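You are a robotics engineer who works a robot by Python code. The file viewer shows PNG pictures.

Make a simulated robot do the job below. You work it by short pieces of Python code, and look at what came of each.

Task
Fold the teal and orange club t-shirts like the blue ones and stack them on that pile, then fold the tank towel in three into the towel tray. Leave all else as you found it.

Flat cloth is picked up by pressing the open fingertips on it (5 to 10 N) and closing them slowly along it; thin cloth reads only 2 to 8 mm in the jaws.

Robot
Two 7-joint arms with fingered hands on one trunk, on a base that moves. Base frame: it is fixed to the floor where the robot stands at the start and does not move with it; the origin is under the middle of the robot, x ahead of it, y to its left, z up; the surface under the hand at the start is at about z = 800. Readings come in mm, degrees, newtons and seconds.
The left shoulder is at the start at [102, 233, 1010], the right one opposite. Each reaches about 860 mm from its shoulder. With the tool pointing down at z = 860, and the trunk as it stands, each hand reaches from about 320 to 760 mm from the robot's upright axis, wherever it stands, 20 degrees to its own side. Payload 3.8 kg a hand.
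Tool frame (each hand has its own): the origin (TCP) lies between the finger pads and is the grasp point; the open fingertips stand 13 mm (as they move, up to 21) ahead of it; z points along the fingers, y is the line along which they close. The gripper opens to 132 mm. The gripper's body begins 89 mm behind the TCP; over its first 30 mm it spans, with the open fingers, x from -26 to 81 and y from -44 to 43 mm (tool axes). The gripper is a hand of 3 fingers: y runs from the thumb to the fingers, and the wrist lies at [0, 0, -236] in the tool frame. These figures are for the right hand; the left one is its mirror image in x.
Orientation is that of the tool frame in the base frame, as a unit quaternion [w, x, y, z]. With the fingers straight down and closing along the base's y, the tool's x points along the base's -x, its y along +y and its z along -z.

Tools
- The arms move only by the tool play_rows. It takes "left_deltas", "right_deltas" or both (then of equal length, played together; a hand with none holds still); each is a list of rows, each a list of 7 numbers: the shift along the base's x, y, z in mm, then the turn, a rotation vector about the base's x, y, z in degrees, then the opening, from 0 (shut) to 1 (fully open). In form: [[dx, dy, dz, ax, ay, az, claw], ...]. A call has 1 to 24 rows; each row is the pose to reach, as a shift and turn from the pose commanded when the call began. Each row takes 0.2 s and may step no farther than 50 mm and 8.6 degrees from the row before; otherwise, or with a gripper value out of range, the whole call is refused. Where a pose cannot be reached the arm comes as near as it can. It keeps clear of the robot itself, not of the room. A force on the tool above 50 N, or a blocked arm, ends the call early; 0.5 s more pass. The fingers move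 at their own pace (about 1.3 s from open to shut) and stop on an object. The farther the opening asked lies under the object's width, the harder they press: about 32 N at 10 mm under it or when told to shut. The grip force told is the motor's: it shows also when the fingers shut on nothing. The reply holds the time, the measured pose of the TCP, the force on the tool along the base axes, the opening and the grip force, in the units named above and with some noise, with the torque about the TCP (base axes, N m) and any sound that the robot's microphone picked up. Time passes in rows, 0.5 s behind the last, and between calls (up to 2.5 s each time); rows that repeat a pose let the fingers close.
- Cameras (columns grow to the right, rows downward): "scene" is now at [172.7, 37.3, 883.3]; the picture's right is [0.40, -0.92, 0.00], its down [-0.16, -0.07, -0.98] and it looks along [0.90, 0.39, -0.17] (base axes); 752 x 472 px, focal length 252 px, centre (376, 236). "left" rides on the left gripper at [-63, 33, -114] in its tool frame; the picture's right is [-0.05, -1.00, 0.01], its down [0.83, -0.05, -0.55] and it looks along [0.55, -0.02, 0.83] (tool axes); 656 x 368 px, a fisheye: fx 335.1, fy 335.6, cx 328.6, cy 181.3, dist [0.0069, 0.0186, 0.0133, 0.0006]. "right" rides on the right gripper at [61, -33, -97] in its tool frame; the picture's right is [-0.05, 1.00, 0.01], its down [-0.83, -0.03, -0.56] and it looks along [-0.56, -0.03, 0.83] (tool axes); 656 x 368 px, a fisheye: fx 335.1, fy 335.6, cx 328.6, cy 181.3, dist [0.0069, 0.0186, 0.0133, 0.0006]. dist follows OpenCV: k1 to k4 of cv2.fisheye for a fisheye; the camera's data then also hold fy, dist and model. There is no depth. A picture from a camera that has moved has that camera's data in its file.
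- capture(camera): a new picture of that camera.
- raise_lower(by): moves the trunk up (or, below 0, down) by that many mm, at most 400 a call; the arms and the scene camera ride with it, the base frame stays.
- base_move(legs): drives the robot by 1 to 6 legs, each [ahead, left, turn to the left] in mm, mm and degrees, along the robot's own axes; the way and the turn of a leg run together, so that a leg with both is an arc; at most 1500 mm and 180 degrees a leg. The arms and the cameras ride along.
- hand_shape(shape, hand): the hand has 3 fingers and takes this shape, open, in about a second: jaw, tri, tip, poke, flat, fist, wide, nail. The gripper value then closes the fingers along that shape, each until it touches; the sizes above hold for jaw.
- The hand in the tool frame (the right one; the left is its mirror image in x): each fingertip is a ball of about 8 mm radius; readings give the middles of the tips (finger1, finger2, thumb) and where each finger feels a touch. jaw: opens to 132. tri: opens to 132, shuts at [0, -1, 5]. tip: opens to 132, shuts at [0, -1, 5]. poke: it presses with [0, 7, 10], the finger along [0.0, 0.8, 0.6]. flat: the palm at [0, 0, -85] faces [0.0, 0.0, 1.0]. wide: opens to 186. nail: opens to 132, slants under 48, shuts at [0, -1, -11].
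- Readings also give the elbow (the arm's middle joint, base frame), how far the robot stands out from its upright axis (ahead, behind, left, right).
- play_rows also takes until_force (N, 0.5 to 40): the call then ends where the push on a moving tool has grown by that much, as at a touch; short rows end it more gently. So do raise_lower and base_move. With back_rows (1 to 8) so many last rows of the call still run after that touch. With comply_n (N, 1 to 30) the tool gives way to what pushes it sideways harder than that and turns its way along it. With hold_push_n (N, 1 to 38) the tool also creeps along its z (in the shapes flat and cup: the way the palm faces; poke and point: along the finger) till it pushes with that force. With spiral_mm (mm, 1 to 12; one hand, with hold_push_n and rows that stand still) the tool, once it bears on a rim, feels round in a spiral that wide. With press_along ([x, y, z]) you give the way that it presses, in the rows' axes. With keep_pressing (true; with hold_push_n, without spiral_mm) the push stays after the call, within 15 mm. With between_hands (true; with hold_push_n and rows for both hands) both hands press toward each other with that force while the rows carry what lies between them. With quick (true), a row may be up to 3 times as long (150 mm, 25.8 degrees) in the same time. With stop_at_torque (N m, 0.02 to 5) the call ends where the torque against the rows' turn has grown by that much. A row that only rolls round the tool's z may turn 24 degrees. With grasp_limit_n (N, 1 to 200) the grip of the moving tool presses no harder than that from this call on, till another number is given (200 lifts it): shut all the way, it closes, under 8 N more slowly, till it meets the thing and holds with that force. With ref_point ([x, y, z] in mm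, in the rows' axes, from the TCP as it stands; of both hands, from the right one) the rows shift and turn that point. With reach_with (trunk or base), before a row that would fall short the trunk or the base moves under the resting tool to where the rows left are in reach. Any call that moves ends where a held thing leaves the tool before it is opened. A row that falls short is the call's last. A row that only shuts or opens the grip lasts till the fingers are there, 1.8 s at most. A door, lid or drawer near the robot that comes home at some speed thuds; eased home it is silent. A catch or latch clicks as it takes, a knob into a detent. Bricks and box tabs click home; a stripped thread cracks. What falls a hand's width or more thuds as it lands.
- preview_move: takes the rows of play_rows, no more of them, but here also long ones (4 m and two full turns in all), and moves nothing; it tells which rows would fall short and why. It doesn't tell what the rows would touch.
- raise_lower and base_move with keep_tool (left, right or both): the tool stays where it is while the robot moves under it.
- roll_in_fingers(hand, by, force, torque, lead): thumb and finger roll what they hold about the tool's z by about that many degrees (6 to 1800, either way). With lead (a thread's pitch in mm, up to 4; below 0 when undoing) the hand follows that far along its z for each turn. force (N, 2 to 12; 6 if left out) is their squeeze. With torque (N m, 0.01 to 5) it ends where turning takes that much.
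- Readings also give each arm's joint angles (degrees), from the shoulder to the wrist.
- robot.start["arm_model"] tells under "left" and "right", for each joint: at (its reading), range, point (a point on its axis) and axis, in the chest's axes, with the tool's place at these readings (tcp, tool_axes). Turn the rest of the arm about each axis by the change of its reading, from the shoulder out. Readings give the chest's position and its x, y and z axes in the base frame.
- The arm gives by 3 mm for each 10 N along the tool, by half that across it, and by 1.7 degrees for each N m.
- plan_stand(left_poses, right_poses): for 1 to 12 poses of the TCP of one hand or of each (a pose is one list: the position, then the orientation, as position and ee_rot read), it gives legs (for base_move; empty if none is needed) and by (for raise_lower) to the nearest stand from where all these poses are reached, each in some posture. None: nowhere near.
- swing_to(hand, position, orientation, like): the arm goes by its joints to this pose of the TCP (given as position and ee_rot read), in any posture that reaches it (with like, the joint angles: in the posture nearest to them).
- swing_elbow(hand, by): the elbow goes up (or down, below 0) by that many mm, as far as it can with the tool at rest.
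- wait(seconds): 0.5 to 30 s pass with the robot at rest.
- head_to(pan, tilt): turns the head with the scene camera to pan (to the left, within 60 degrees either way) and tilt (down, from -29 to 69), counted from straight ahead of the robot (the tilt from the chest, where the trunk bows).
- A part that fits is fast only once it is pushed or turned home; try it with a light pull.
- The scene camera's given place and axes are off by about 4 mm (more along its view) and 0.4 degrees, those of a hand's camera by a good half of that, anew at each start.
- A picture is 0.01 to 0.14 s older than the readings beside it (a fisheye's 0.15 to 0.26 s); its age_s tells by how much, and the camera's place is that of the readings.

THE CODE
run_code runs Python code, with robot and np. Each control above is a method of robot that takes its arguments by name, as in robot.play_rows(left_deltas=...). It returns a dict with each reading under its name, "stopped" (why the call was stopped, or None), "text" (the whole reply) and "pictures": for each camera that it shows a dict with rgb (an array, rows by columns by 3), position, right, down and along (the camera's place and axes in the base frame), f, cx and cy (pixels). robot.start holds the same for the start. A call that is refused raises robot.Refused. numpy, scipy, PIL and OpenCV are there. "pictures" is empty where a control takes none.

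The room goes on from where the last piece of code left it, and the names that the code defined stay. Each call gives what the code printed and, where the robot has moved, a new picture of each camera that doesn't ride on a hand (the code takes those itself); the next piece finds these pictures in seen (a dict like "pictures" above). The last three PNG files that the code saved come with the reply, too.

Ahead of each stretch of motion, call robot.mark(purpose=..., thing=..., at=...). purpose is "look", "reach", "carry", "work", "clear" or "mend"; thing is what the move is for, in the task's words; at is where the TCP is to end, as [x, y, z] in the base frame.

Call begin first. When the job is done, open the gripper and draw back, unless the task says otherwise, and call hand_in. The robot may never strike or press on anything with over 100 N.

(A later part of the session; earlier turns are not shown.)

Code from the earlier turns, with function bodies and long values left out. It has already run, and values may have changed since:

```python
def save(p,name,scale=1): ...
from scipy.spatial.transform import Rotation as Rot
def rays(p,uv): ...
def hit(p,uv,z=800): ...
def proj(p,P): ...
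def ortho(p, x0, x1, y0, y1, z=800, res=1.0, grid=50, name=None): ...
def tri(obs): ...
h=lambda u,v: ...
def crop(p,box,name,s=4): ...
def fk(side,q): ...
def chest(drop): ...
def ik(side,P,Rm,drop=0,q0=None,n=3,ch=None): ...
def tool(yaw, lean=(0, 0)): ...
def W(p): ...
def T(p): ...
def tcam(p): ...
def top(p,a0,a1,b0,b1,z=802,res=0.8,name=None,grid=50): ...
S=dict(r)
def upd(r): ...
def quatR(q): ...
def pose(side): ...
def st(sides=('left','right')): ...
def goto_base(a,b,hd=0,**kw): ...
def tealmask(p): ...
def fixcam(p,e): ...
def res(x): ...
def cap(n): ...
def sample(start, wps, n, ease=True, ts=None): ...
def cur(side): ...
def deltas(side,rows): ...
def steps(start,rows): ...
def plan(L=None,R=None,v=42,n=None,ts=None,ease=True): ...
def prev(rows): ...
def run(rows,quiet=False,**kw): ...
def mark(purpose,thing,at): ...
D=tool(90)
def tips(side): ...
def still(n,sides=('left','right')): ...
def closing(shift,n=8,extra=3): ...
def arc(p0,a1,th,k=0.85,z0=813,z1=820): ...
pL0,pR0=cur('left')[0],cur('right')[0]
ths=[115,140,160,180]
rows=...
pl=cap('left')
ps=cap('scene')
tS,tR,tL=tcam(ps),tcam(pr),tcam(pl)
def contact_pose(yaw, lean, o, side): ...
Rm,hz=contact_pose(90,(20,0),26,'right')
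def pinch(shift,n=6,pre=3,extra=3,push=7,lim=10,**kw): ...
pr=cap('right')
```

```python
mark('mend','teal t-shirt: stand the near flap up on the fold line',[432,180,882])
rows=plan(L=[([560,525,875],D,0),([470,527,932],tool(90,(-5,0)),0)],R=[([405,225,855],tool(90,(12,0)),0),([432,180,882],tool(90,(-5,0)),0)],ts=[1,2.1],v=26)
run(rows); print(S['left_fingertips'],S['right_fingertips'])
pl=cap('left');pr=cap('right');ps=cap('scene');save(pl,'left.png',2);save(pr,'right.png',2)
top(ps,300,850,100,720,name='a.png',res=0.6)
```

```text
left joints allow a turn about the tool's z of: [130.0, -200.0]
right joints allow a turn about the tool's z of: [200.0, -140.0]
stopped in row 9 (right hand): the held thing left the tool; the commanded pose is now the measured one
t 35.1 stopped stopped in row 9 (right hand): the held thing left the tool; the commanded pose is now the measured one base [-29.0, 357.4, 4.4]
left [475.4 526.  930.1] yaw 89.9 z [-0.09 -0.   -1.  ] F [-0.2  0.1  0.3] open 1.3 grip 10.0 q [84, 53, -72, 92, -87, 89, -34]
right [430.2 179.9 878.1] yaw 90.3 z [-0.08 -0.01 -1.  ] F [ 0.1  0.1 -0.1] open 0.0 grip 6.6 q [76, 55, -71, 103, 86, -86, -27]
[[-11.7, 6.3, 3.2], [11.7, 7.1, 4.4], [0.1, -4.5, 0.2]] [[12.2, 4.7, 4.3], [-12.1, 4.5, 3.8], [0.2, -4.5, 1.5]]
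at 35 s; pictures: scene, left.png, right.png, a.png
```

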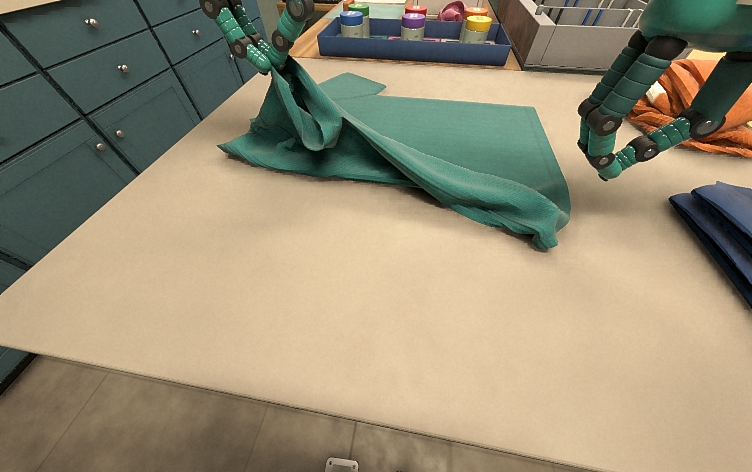

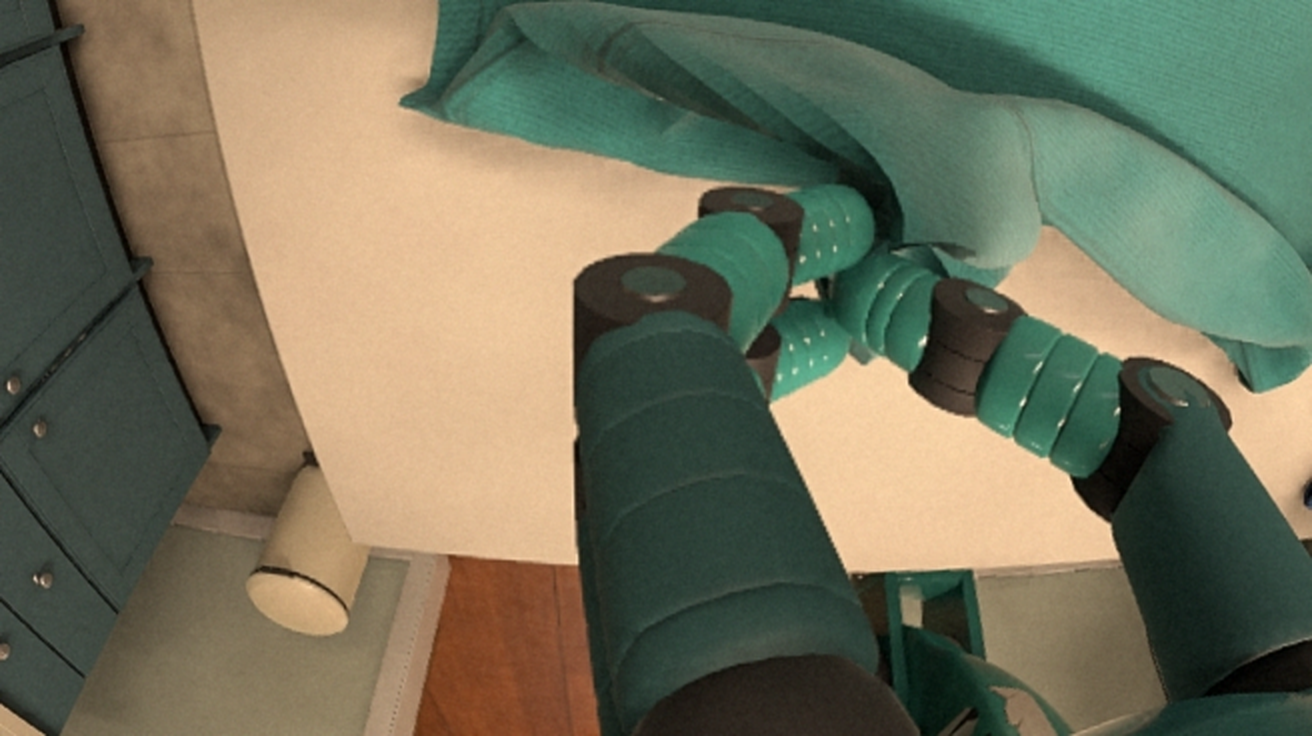

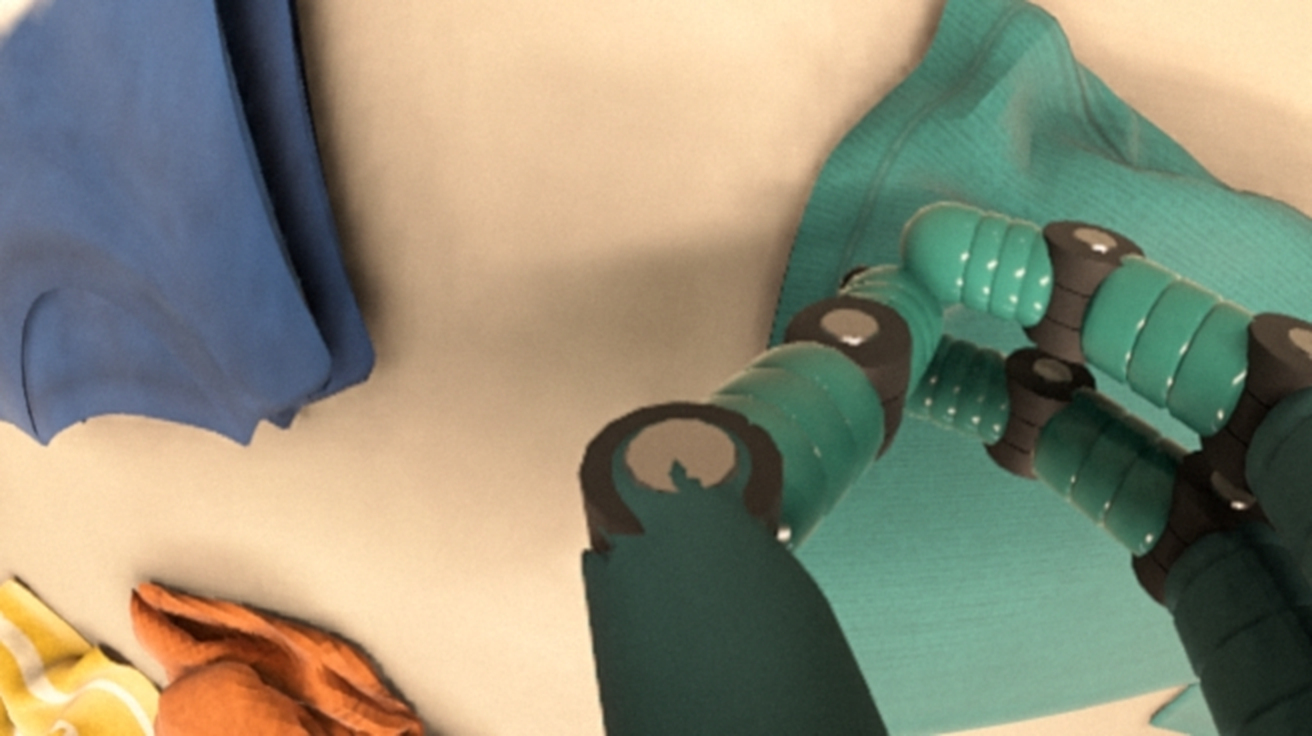

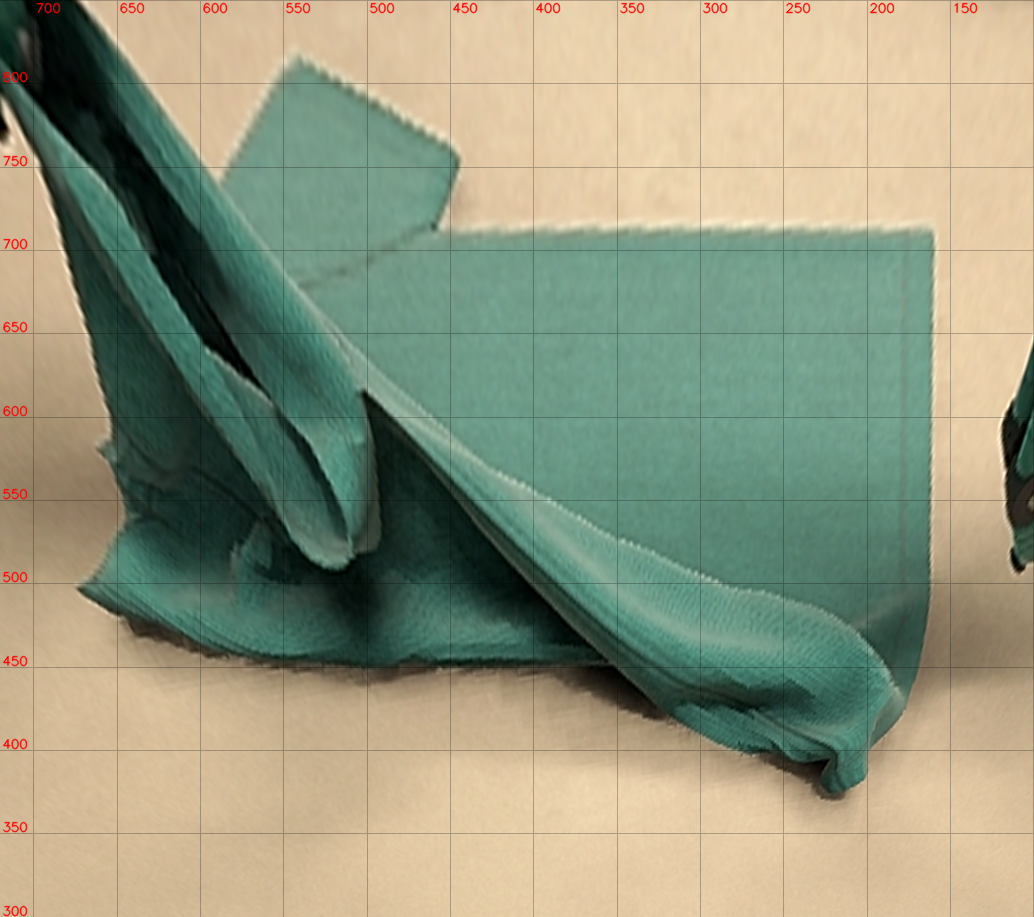

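```python
mark('mend','teal t-shirt: lay the near sleeve on the right fold line',[566,541,830])
rows=plan(L=[([415,532,915],tool(90,(0,0)),0),([365,536,885],tool(90,(5,0)),0)],R=[([420,195,880],D,25),([400,215,880],D,46)],v=26)
run(rows)
ps=cap('scene'); top(ps,300,850,100,720,name='a.png',res=0.6); pl=cap('left'); save(pl,'left.png',2)
```

```text
left joints allow a turn about the tool's z of: [160.0, -190.0]
right joints allow a turn about the tool's z of: [190.0, -150.0]
t 37.1 stopped None base [-29.0, 357.4, 4.4]
left [364.3 535.9 884.6] yaw 89.9 z [ 0.09  0.   -1.  ] F [0.1 0.1 0.1] open 1.3 grip 9.8 q [75, 65, -75, 127, -105, 80, -10]
right [399.6 214.9 880.4] yaw 89.8 z [ 0.  0. -1.] F [ 0.5 -0.1 -0.1] open 44.5 grip 0.1 q [76, 54, -71, 113, 80, -85, -15]
at 37 s; pictures: scene, a.png, left.png
```

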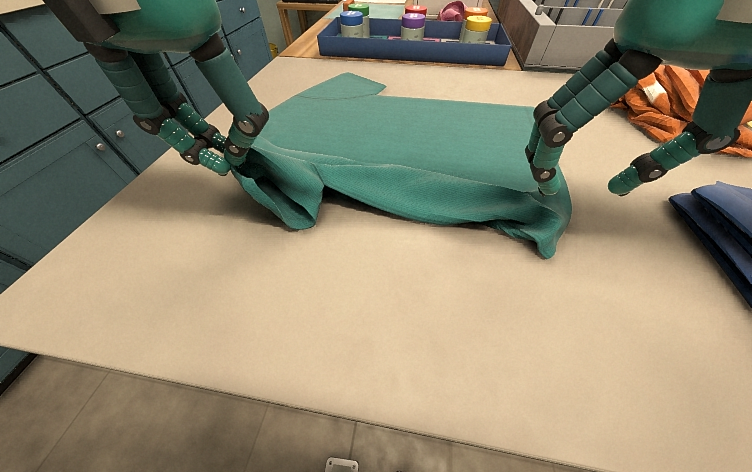

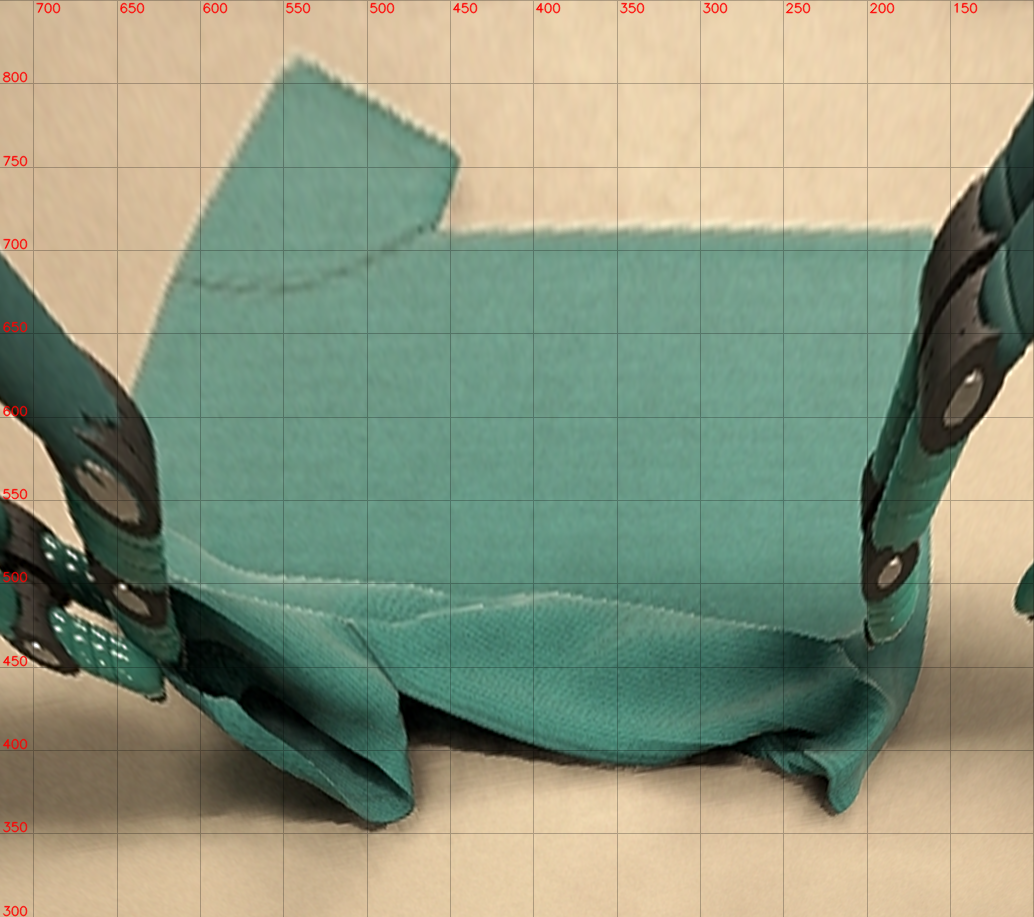

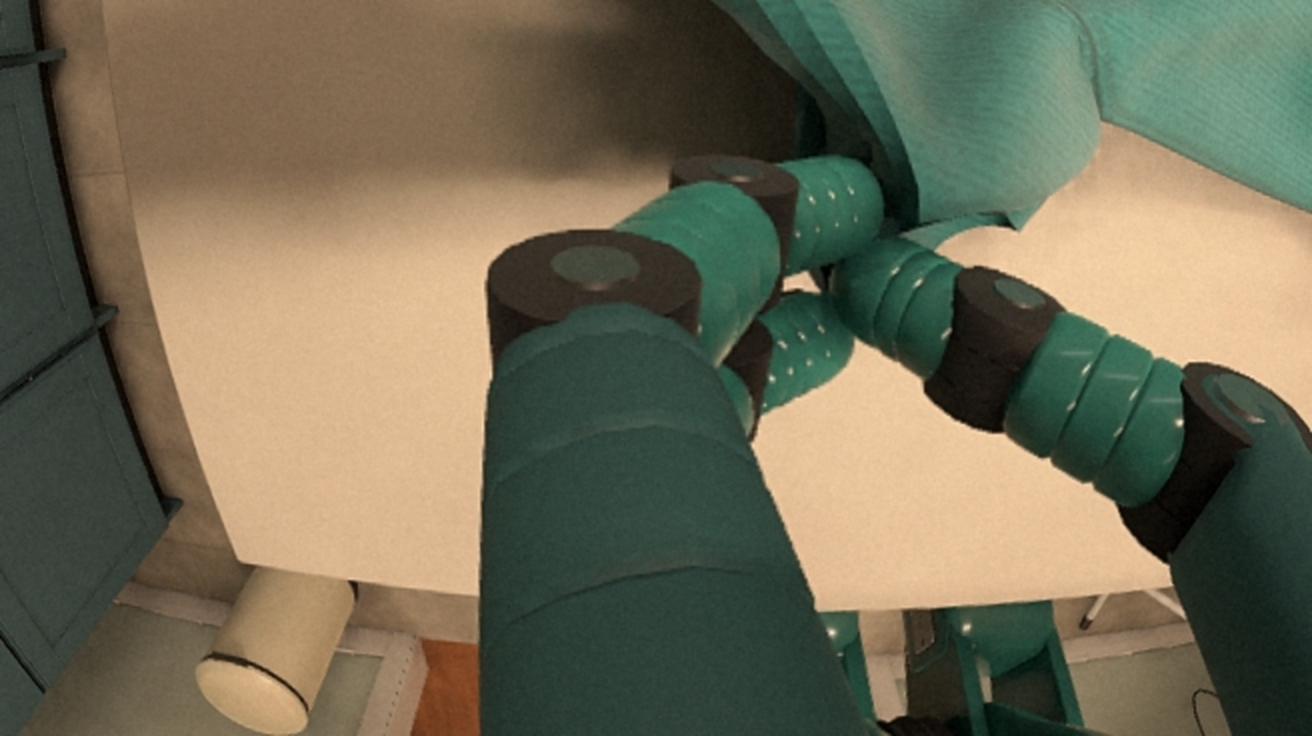

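```python
pr=cap('right'); save(pr,'right.png',2); top(pr,330,520,130,380,z=806,res=0.25,name='a.png',grid=25)
crop(ps,(200,110,600,280),'b.png',3)
print(S['left_fingertips'])
```

```text
[[-11.7, 6.3, 3.2], [12.2, 6.5, 4.6], [0.1, -4.5, 0.2]]
at 37 s; pictures: right.png, a.png, b.png
```

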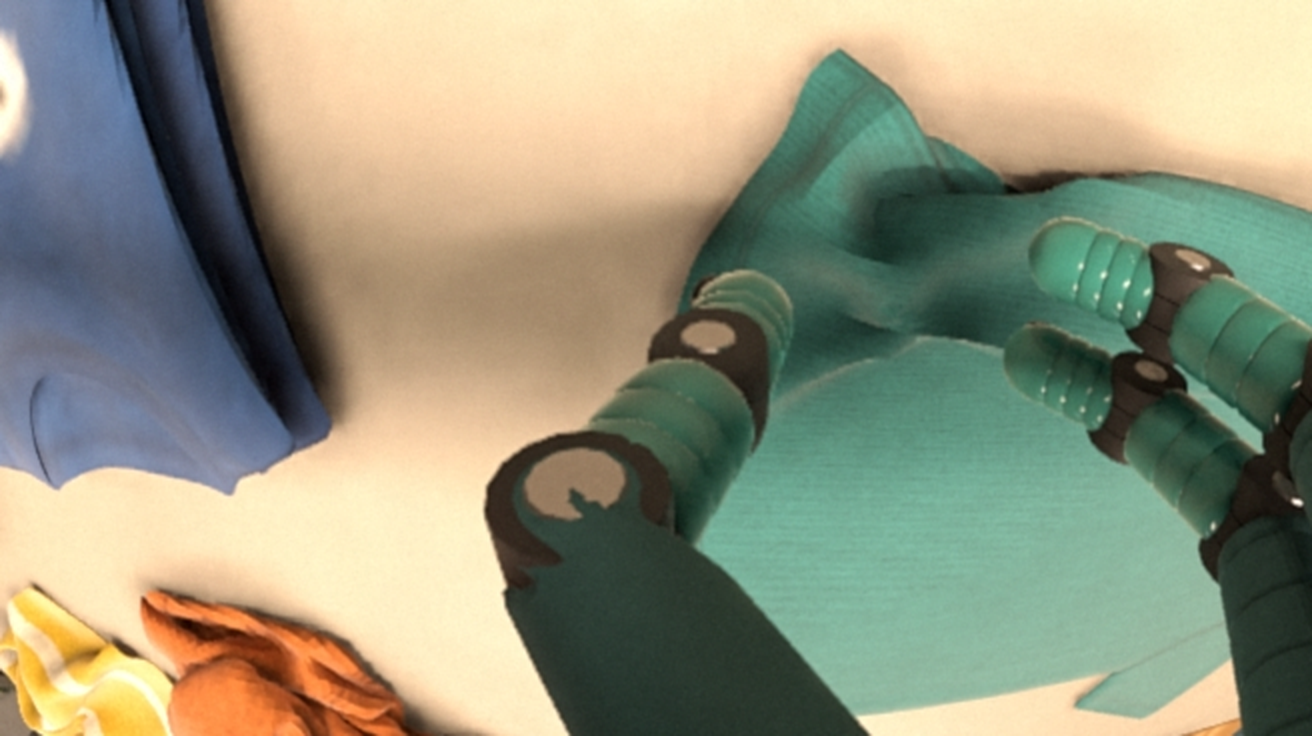

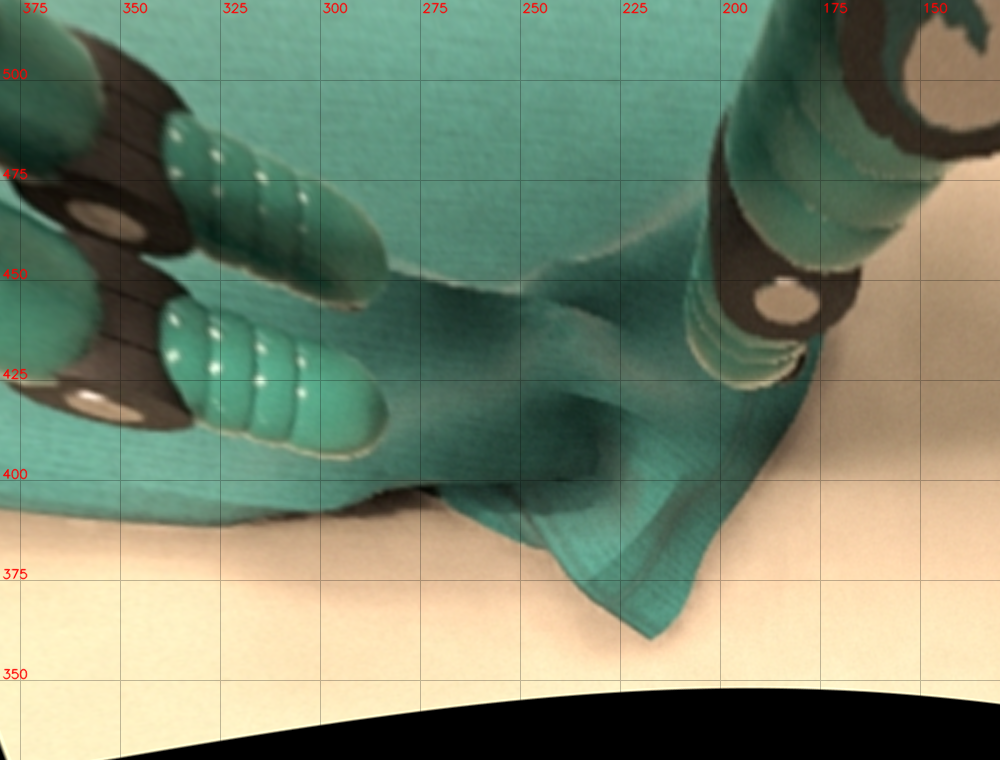

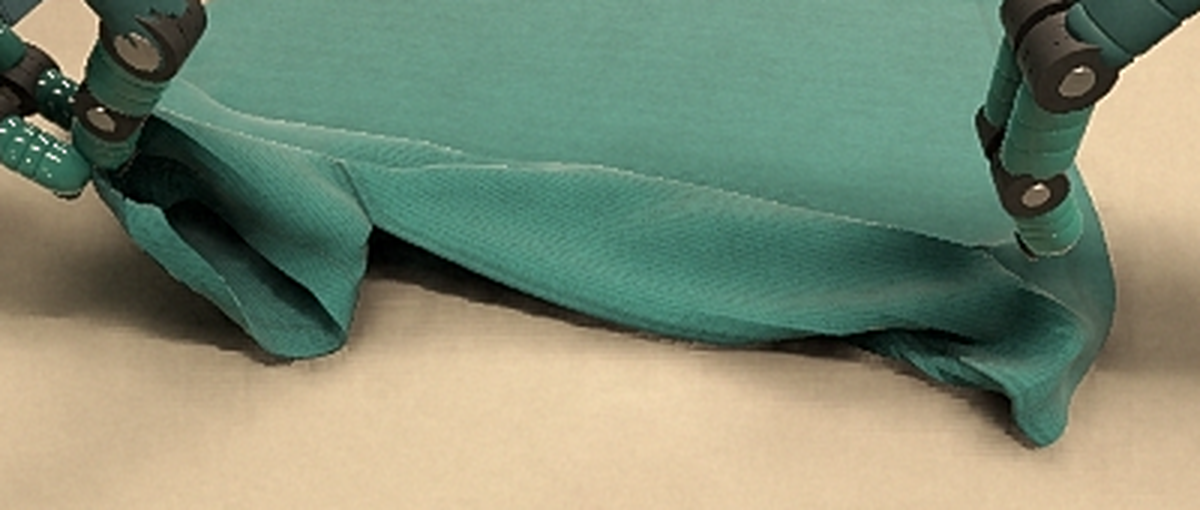

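```python
mark('mend','teal t-shirt: regrip the hem corner',[381,222,815])
run(plan(R=[([383,221,845],D,52),([381,222,818],D,52)],v=25),quiet=True)
pinch({'right':[0,0,0]},n=8,pre=4,lim=18,push=8)
pr=cap('right');save(pr,'right.png',2)
```

```text
right joints allow a turn about the tool's z of: [200.0, -160.0]
right joints allow a turn about the tool's z of: [200.0, -160.0]
t 44.3 stopped None base [-29.0, 357.4, 4.4]
right [381.5 223.  810.8] yaw 90.3 z [ 0.01 -0.   -1.  ] F [-0.9  0.5  7.7] open 7.4 grip 18.4 q [69, 50, -76, 112, 71, -80, -13]
right [[11.7, 0.9, 1.0], [-12.1, 7.9, 2.0], [-0.4, -6.2, 0.6]]
at 44 s; pictures: scene, right.png
```

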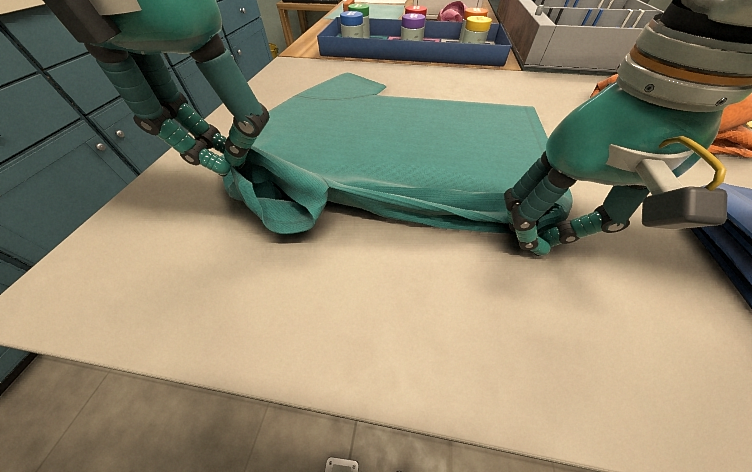

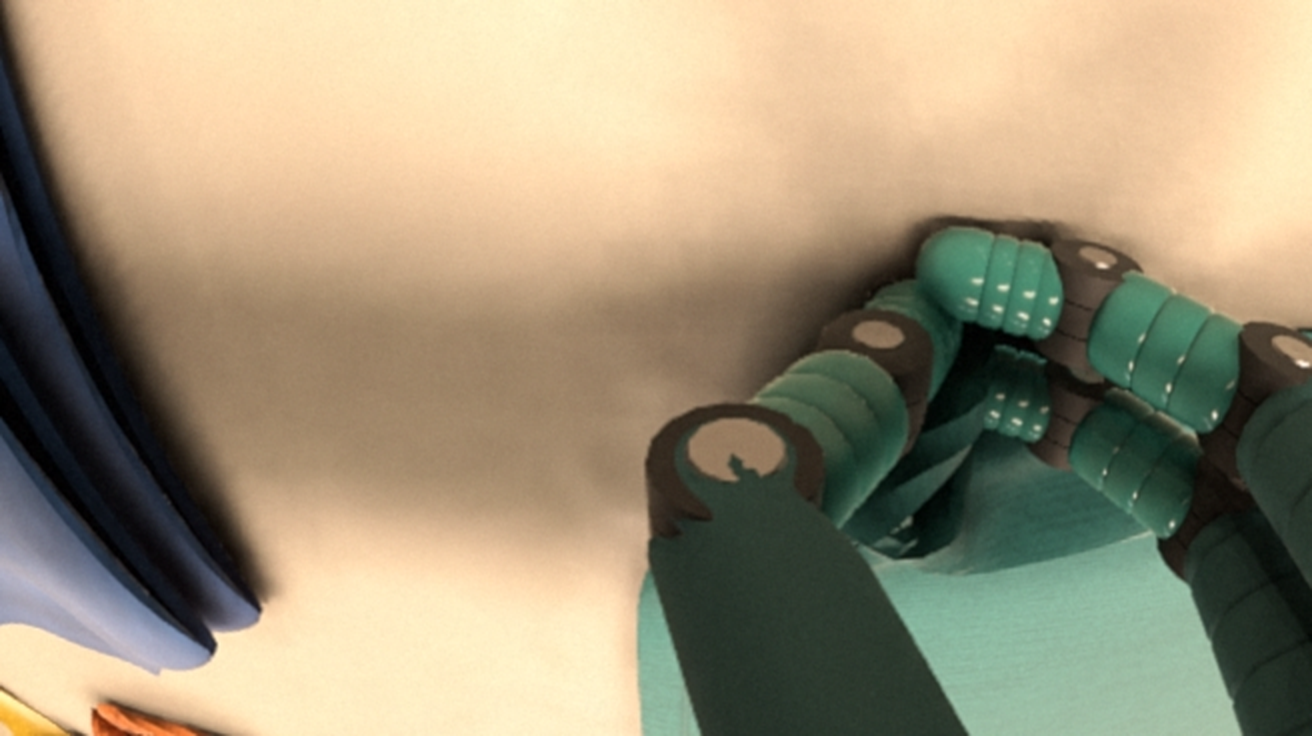

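```python
mark('mend','teal t-shirt: draw the near side flat',[295,518,845])
run(plan(L=[([330,524,872],tool(90,(5,0)),0),([295,518,845],tool(90,(5,0)),0)],R=[([376,219,826],D,0),([366,213,832],D,0)],v=20))
print(S['left_fingertips'],S['right_fingertips'])
pl=cap('left');pr=cap('right');ps=cap('scene');save(pl,'left.png',2);save(pr,'right.png',2)
top(ps,250,850,100,720,name='a.png',res=0.6)
```

```text
left joints allow a turn about the tool's z of: [210.0, -190.0]
right joints allow a turn about the tool's z of: [200.0, -160.0]
t 45.9 stopped None base [-29.0, 357.4, 4.4]
left [295.8 518.4 845.2] yaw 89.9 z [ 0.09 -0.   -1.  ] F [ 0.4  0.2 -0.2] open 1.3 grip 9.9 q [70, 61, -80, 138, -116, 81, 4]
right [365.9 212.8 829.6] yaw 89.8 z [-0.01  0.   -1.  ] F [ 0.3  0.2 -0.2] open 3.2 grip 17.7 q [70, 53, -74, 117, 73, -82, -11]
[[-11.7, 6.3, 3.2], [12.2, 6.5, 4.6], [0.1, -4.5, 0.2]] [[11.7, 0.9, 1.0], [-12.3, 6.8, 3.6], [-0.4, -6.3, 2.1]]
at 46 s; pictures: scene, left.png, right.png, a.png
```

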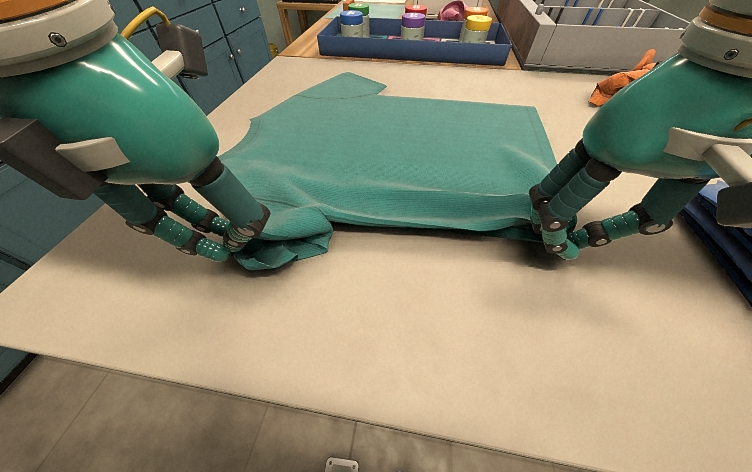

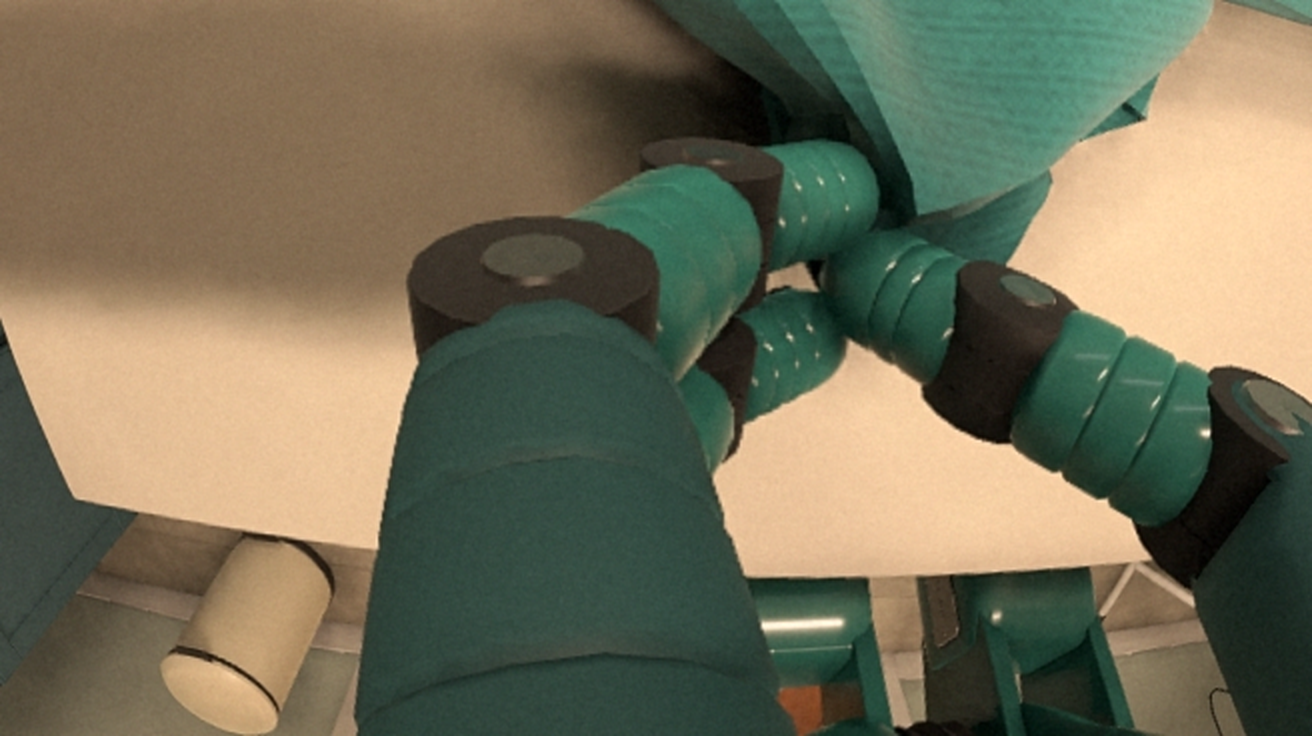

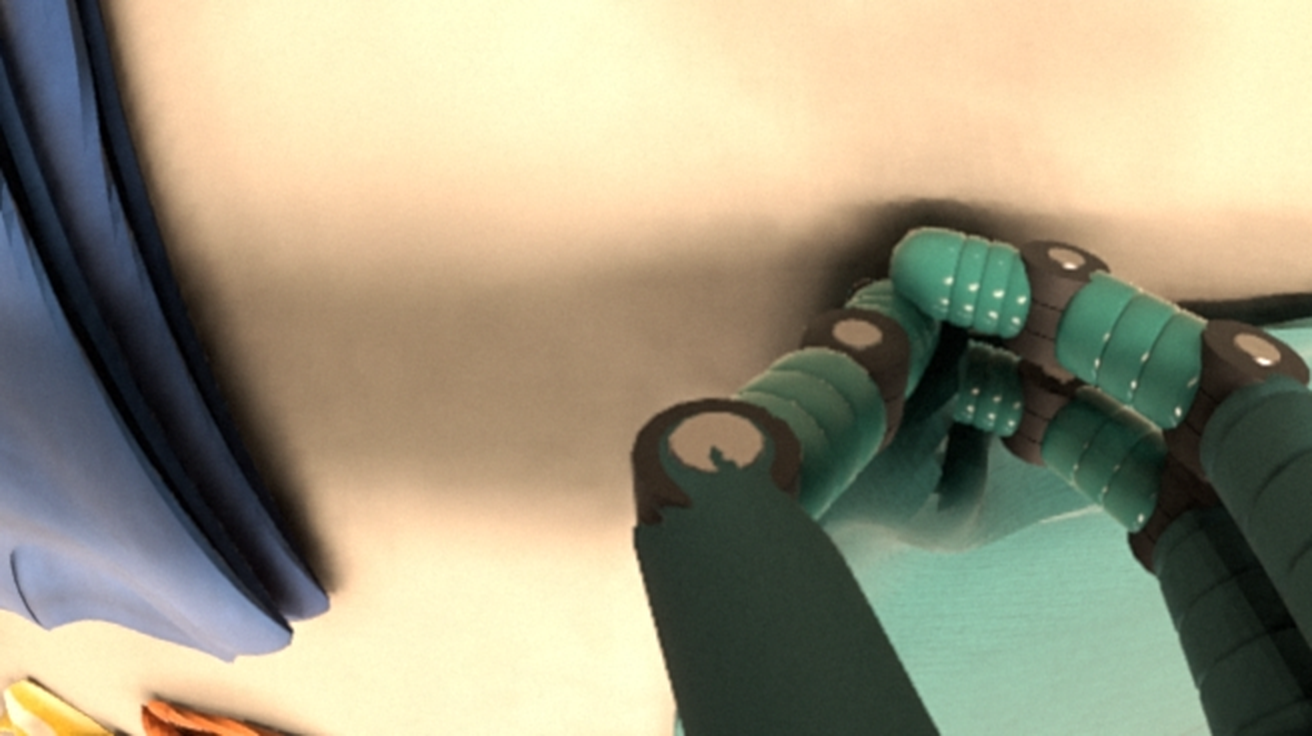

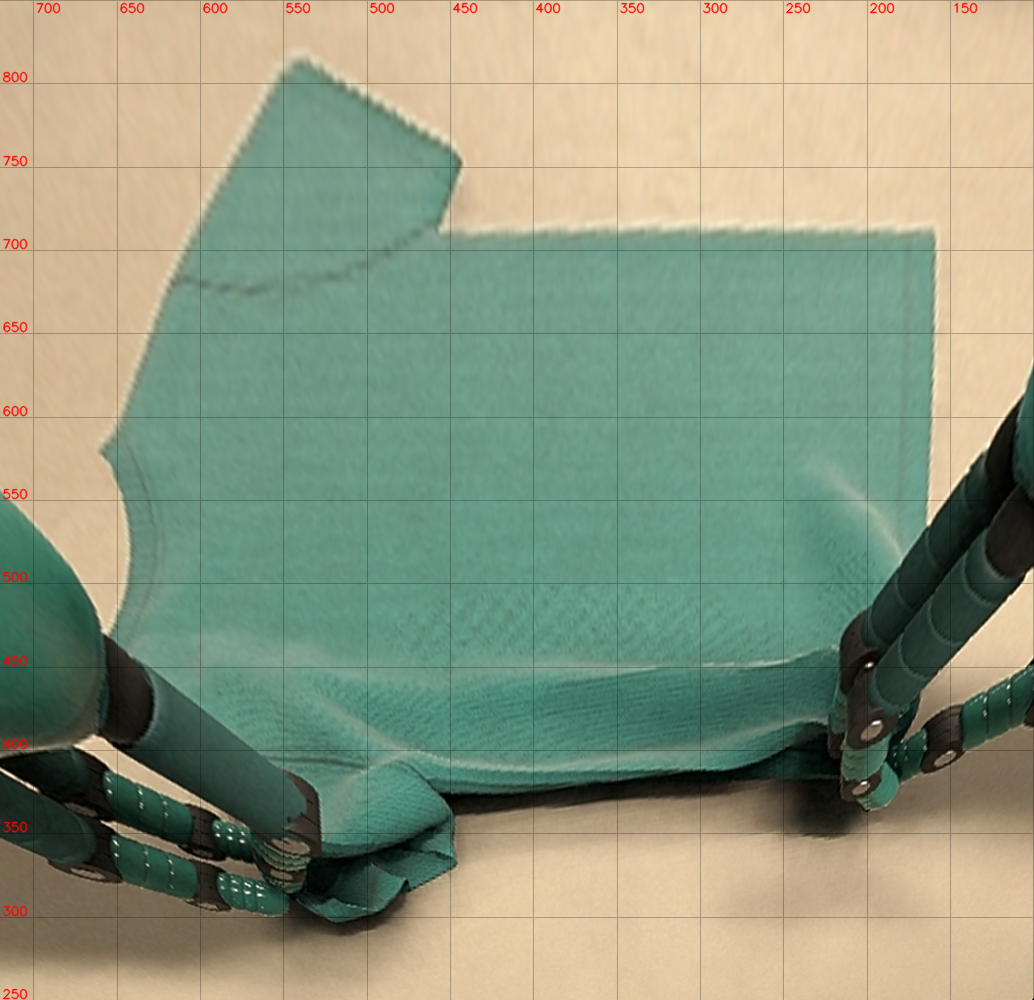

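```python
mark('work','teal t-shirt: fold the near side in',[565,526,832])
Lw=[([300,518,858],tool(90,(5,0)),0),([365,520,886],tool(88,(3,0)),0),([440,524,896],tool(82,(-2,0)),0),([520,526,872],tool(74,(-8,0)),0),([563,526,833],tool(68,(-12,0)),0)]
Rw=[([360,210,842],D,0),([395,208,862],tool(90,(-4,0)),0),([437,210,868],tool(90,(-12,0)),0),([478,212,854],tool(90,(-20,0)),0),([499,214,829],tool(90,(-26,0)),0)]
rows=plan(L=Lw,R=Rw,ts=[1,3,5,7,8.6],v=24); prev(rows)
print([round(float(np.linalg.norm(l[0]-r_[0]))) for l,r_ in zip(rows['left'],rows['right'])])
```

```text
preview 19 rows: every row is in reach
left fingertips at the last pose, as now bent (base frame): [[530.0, 573.0, 826.0], [508.0, 579.0, 830.0], [517.0, 566.0, 832.0]]
right fingertips at the last pose, as now bent (base frame): [[468.0, 254.0, 832.0], [488.0, 262.0, 819.0], [479.0, 248.0, 826.0]]
[314, 314, 314, 314, 314, 314, 314, 314, 315, 315, 315, 316, 316, 317, 317, 318, 318, 318, 319]
at 46 s; pictures: scene
```

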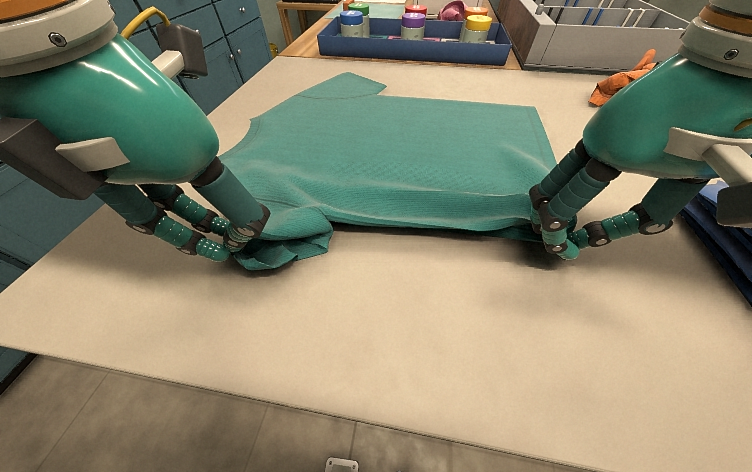

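```python
import inspect
def prev(rows):
    n=len(next(iter(rows.values()))); idx=np.unique(np.linspace(0,n-1,min(n,24)).round().astype(int))
    r=robot.preview_move(**{s+'_deltas':deltas(s,[rw[i] for i in idx]) for s,rw in rows.items()}); print('preview',n,'rows:','\n'.join(l for l in r['text'].split('\n') if 'fingertips' not in l)); return r
def look(a0=250,a1=850,b0=100,b1=720,res=0.6,hands=('left','right'),z=804):
    global ps,pl,pr
    ps=cap('scene')
    if 'left' in hands: pl=cap('left'); save(pl,'left.png',2)
    if 'right' in hands: pr=cap('right'); save(pr,'right.png',2)
    top(ps,a0,a1,b0,b1,name='a.png',res=res,z=z)
run(rows); print(S['left_fingertips'],S['right_fingertips']); look()
```

```text
left joints allow a turn about the tool's z of: [80.0, -250.0]
right joints allow a turn about the tool's z of: [230.0, -110.0]
t 50.2 stopped None base [-29.0, 357.4, 4.4]
left [563.  525.6 832.7] yaw 68.5 z [-0.2   0.   -0.98] F [-0.2  0.4 -0.6] open 1.1 grip 9.7 q [82, 30, -75, 43, -88, 88, -83]
right [498.5 213.8 828.6] yaw 90.1 z [-0.43 -0.   -0.9 ] F [ 1.4  0.7 -0.2] open 0.6 grip 18.4 q [80, 25, -72, 42, 95, -100, -58]
[[-12.4, 7.3, 4.2], [12.2, 6.5, 4.6], [0.1, -4.5, 0.2]] [[11.2, 0.4, 2.6], [-12.3, 6.8, 3.6], [-0.4, -6.3, 2.1]]
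at 51 s; pictures: scene, left.png, right.png, a.png
```

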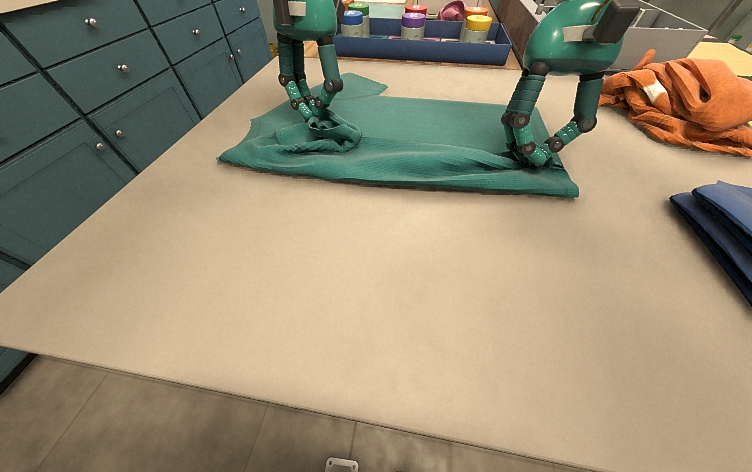

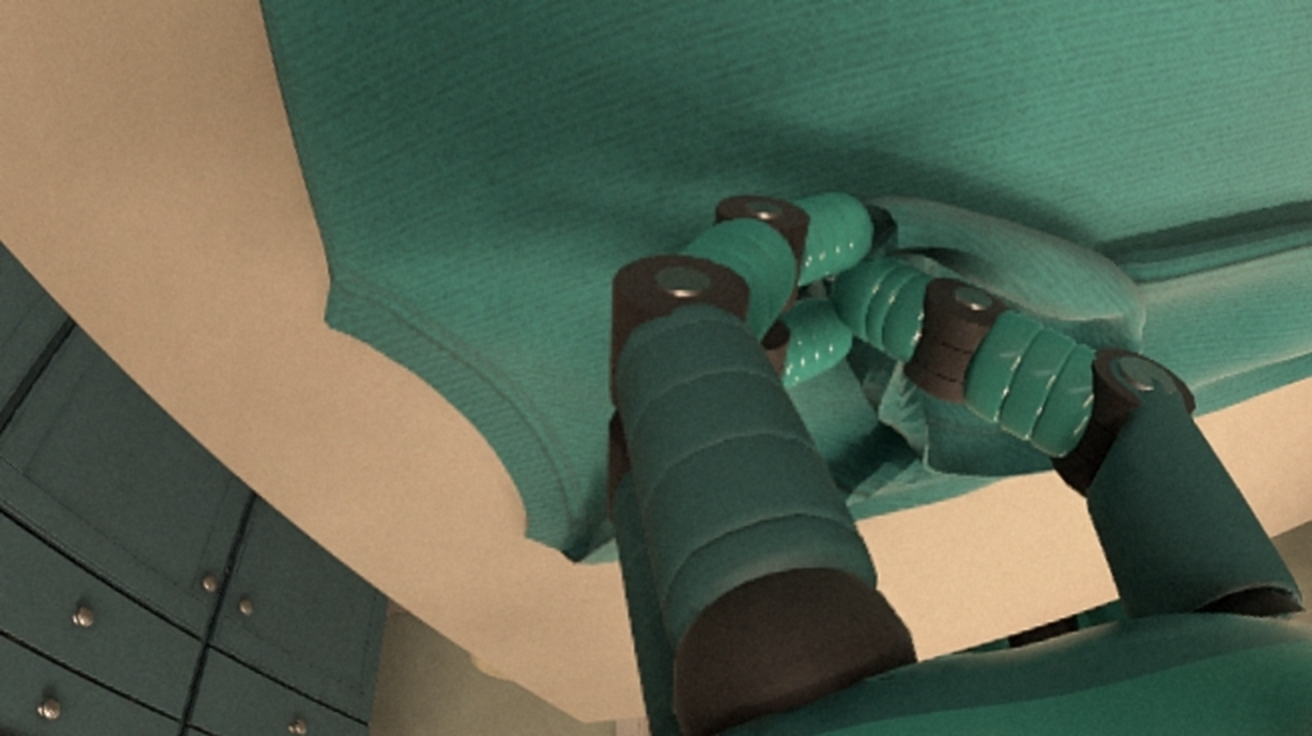

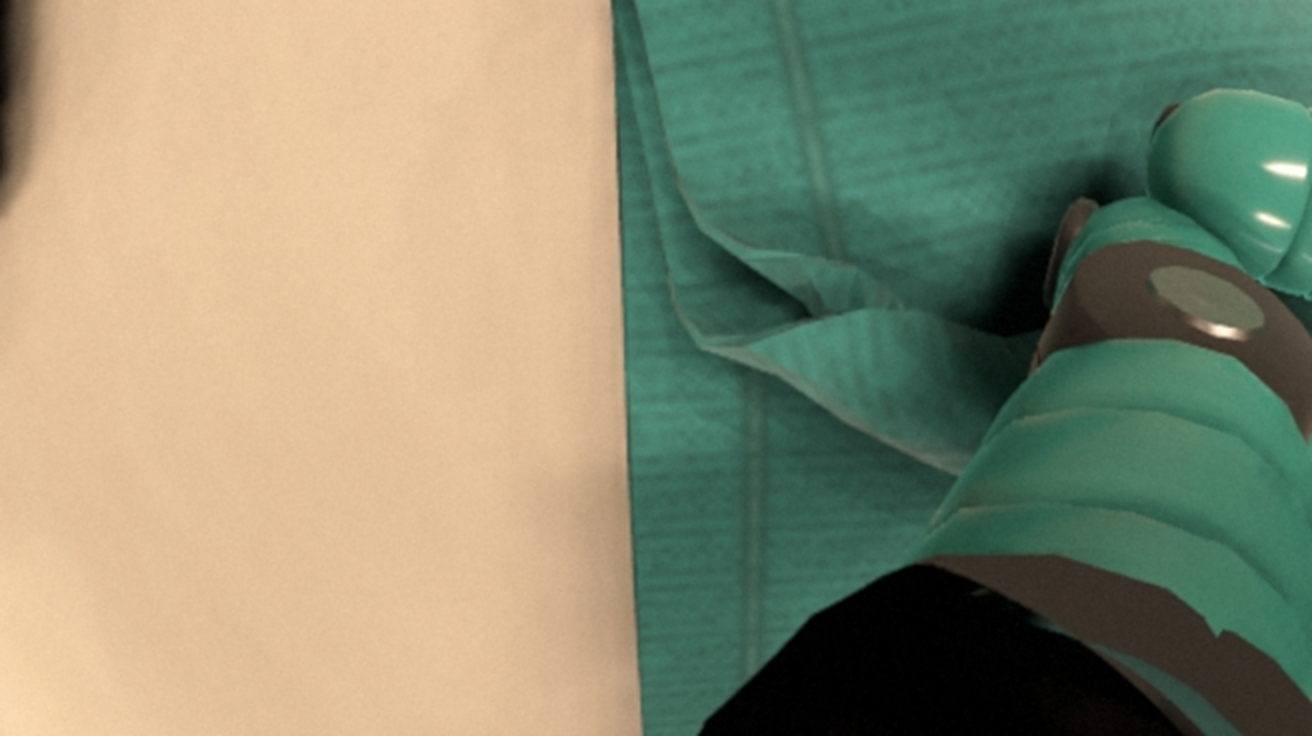

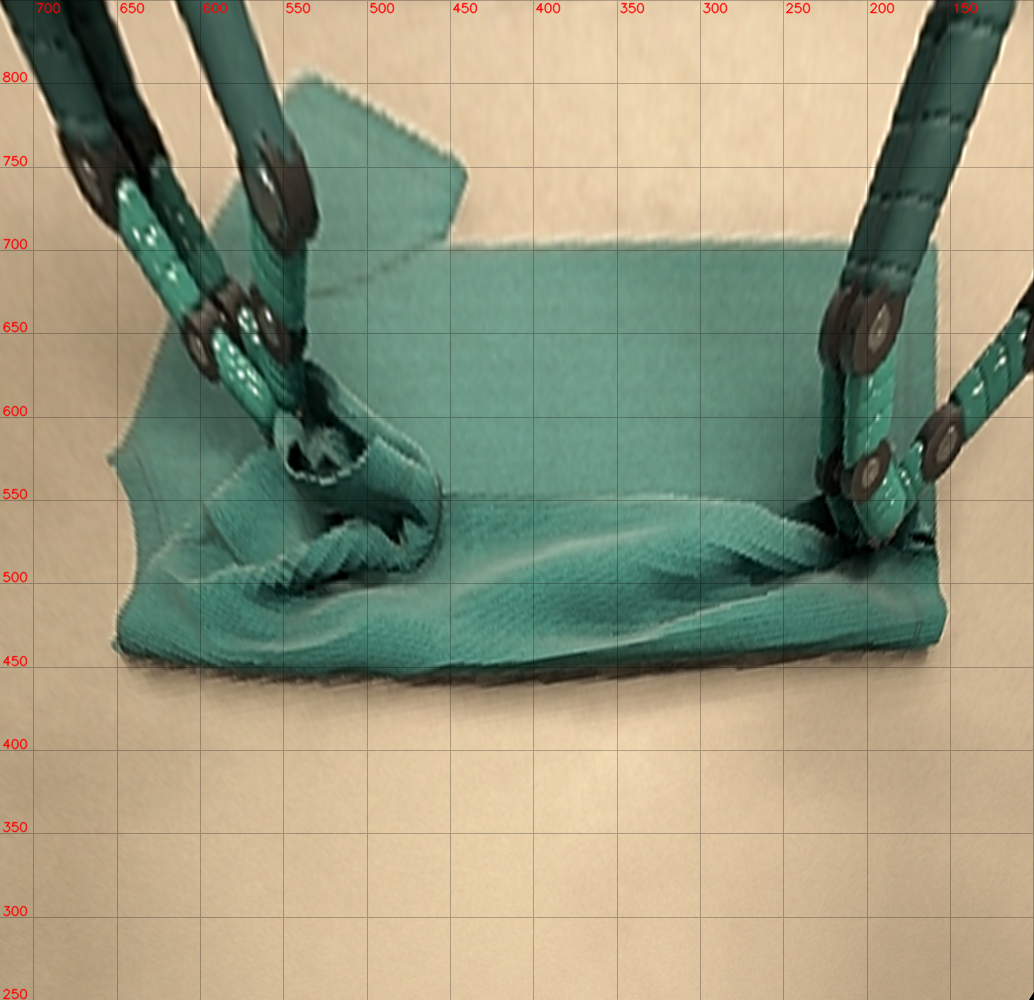

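```python
print({k:v for k,v in pr.items() if k!='rgb'}); print({k:v for k,v in pl.items() if k!='rgb'})
pr=cap('right'); save(pr,'right.png',2)
print(proj(tcam(pr),tips('right'))*2, proj(tcam(pl),tips('left'))*2)
print(pr['rgb'].shape); print(S['text'])
```

```text
{'position': array([477.28554271, 207.77525423, 879.46992399]), 'right': array([-0.04925444,  0.99829296, -0.03194651]), 'down': array([0.98540942, 0.05378438, 0.16167547]), 'along': array([ 0.16324191, -0.02343522, -0.98639055]), 'f': 335.1, 'cx': 328.6, 'cy': 181.3, 'fy': 335.6, 'dist': array([0.0069, 0.0186, 0.0133, 0.0006]), 'model': 'fisheye', 'age_s': 0.215}
{'position': array([609.2263501 , 594.32254988, 933.23373935]), 'right': array([-0.22740965, -0.9720062 ,  0.05914136]), 'down': array([-0.68303425,  0.20256049,  0.70183312]), 'along': array([-0.69415543,  0.11926364, -0.70986463]), 'f': 335.1, 'cx': 328.6, 'cy': 181.3, 'fy': 335.6, 'dist': array([0.0069, 0.0186, 0.0133, 0.0006]), 'model': 'fisheye', 'age_s': 0.236}
[[1201.32330296  197.10716443]
 [1164.18712127  400.09509471]
 [1112.88862723  313.3990135 ]] [[819.05894269 229.71786291]
 [801.87285314 335.00120235]
 [867.26636437 299.13756946]]
(368, 656, 3)
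time: 50.2
left_position: [518.0, 570.0, 832.7]
left_ee_rot: [-0.099, 0.149, 0.984, -0.023]
left_wrist_force: [-0.2, 0.4, -0.6]
left_ft_torque: [-0.07, 0.0, 0.02]
left_opening: 1.1
left_gripper_force: 9.7
left_shape: jaw
left_fingertips: [[-12.4, 7.3, 4.2], [12.2, 6.5, 4.6], [0.1, -4.5, 0.2]]
left_joint angles: [82.4, 29.7, -75.4, 42.8, -87.7, 88.2, -83.2]
left_elbow: [289.1, 669.0, 1128.0]
right_position: [479.3, 253.9, 828.6]
right_ee_rot: [-0.222, -0.04, 0.974, -0.011]
right_wrist_force: [1.3, 0.8, -0.2]
right_ft_torque: [-0.11, 0.23, 0.04]
right_opening: 0.6
right_gripper_force: 18.4
right_shape: tip
right_fingertips: [[11.2, 0.4, 2.6], [-12.3, 6.8, 3.6], [-0.4, -6.3, 2.1]]
right_joint angles: [80.1, 25.3, -72.2, 42.0, 95.0, -99.8, -58.3]
right_elbow: [331.9, 114.0, 1108.9]
left joints allow a turn about the tool's z of: [80.0, -250.0]
right joints allow a turn about the tool's z of: [230.0, -110.0]
trunk travel left (down, up): [-479.0, 2.0]
robot x, y, heading: [-29.0, 357.4, 4.4]
stands out: [670.0, 280.0, 360.0, 330.0]
chest position: [-42.2, 353.0, 1181.2]
chest axes: [[0.9874, 0.0793, -0.1368], [-0.08, 0.9968, 0.0], [0.1364, 0.0109, 0.9906]]
head pan, tilt: [10.1, 52.0]
at 51 s; pictures: right.png
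```

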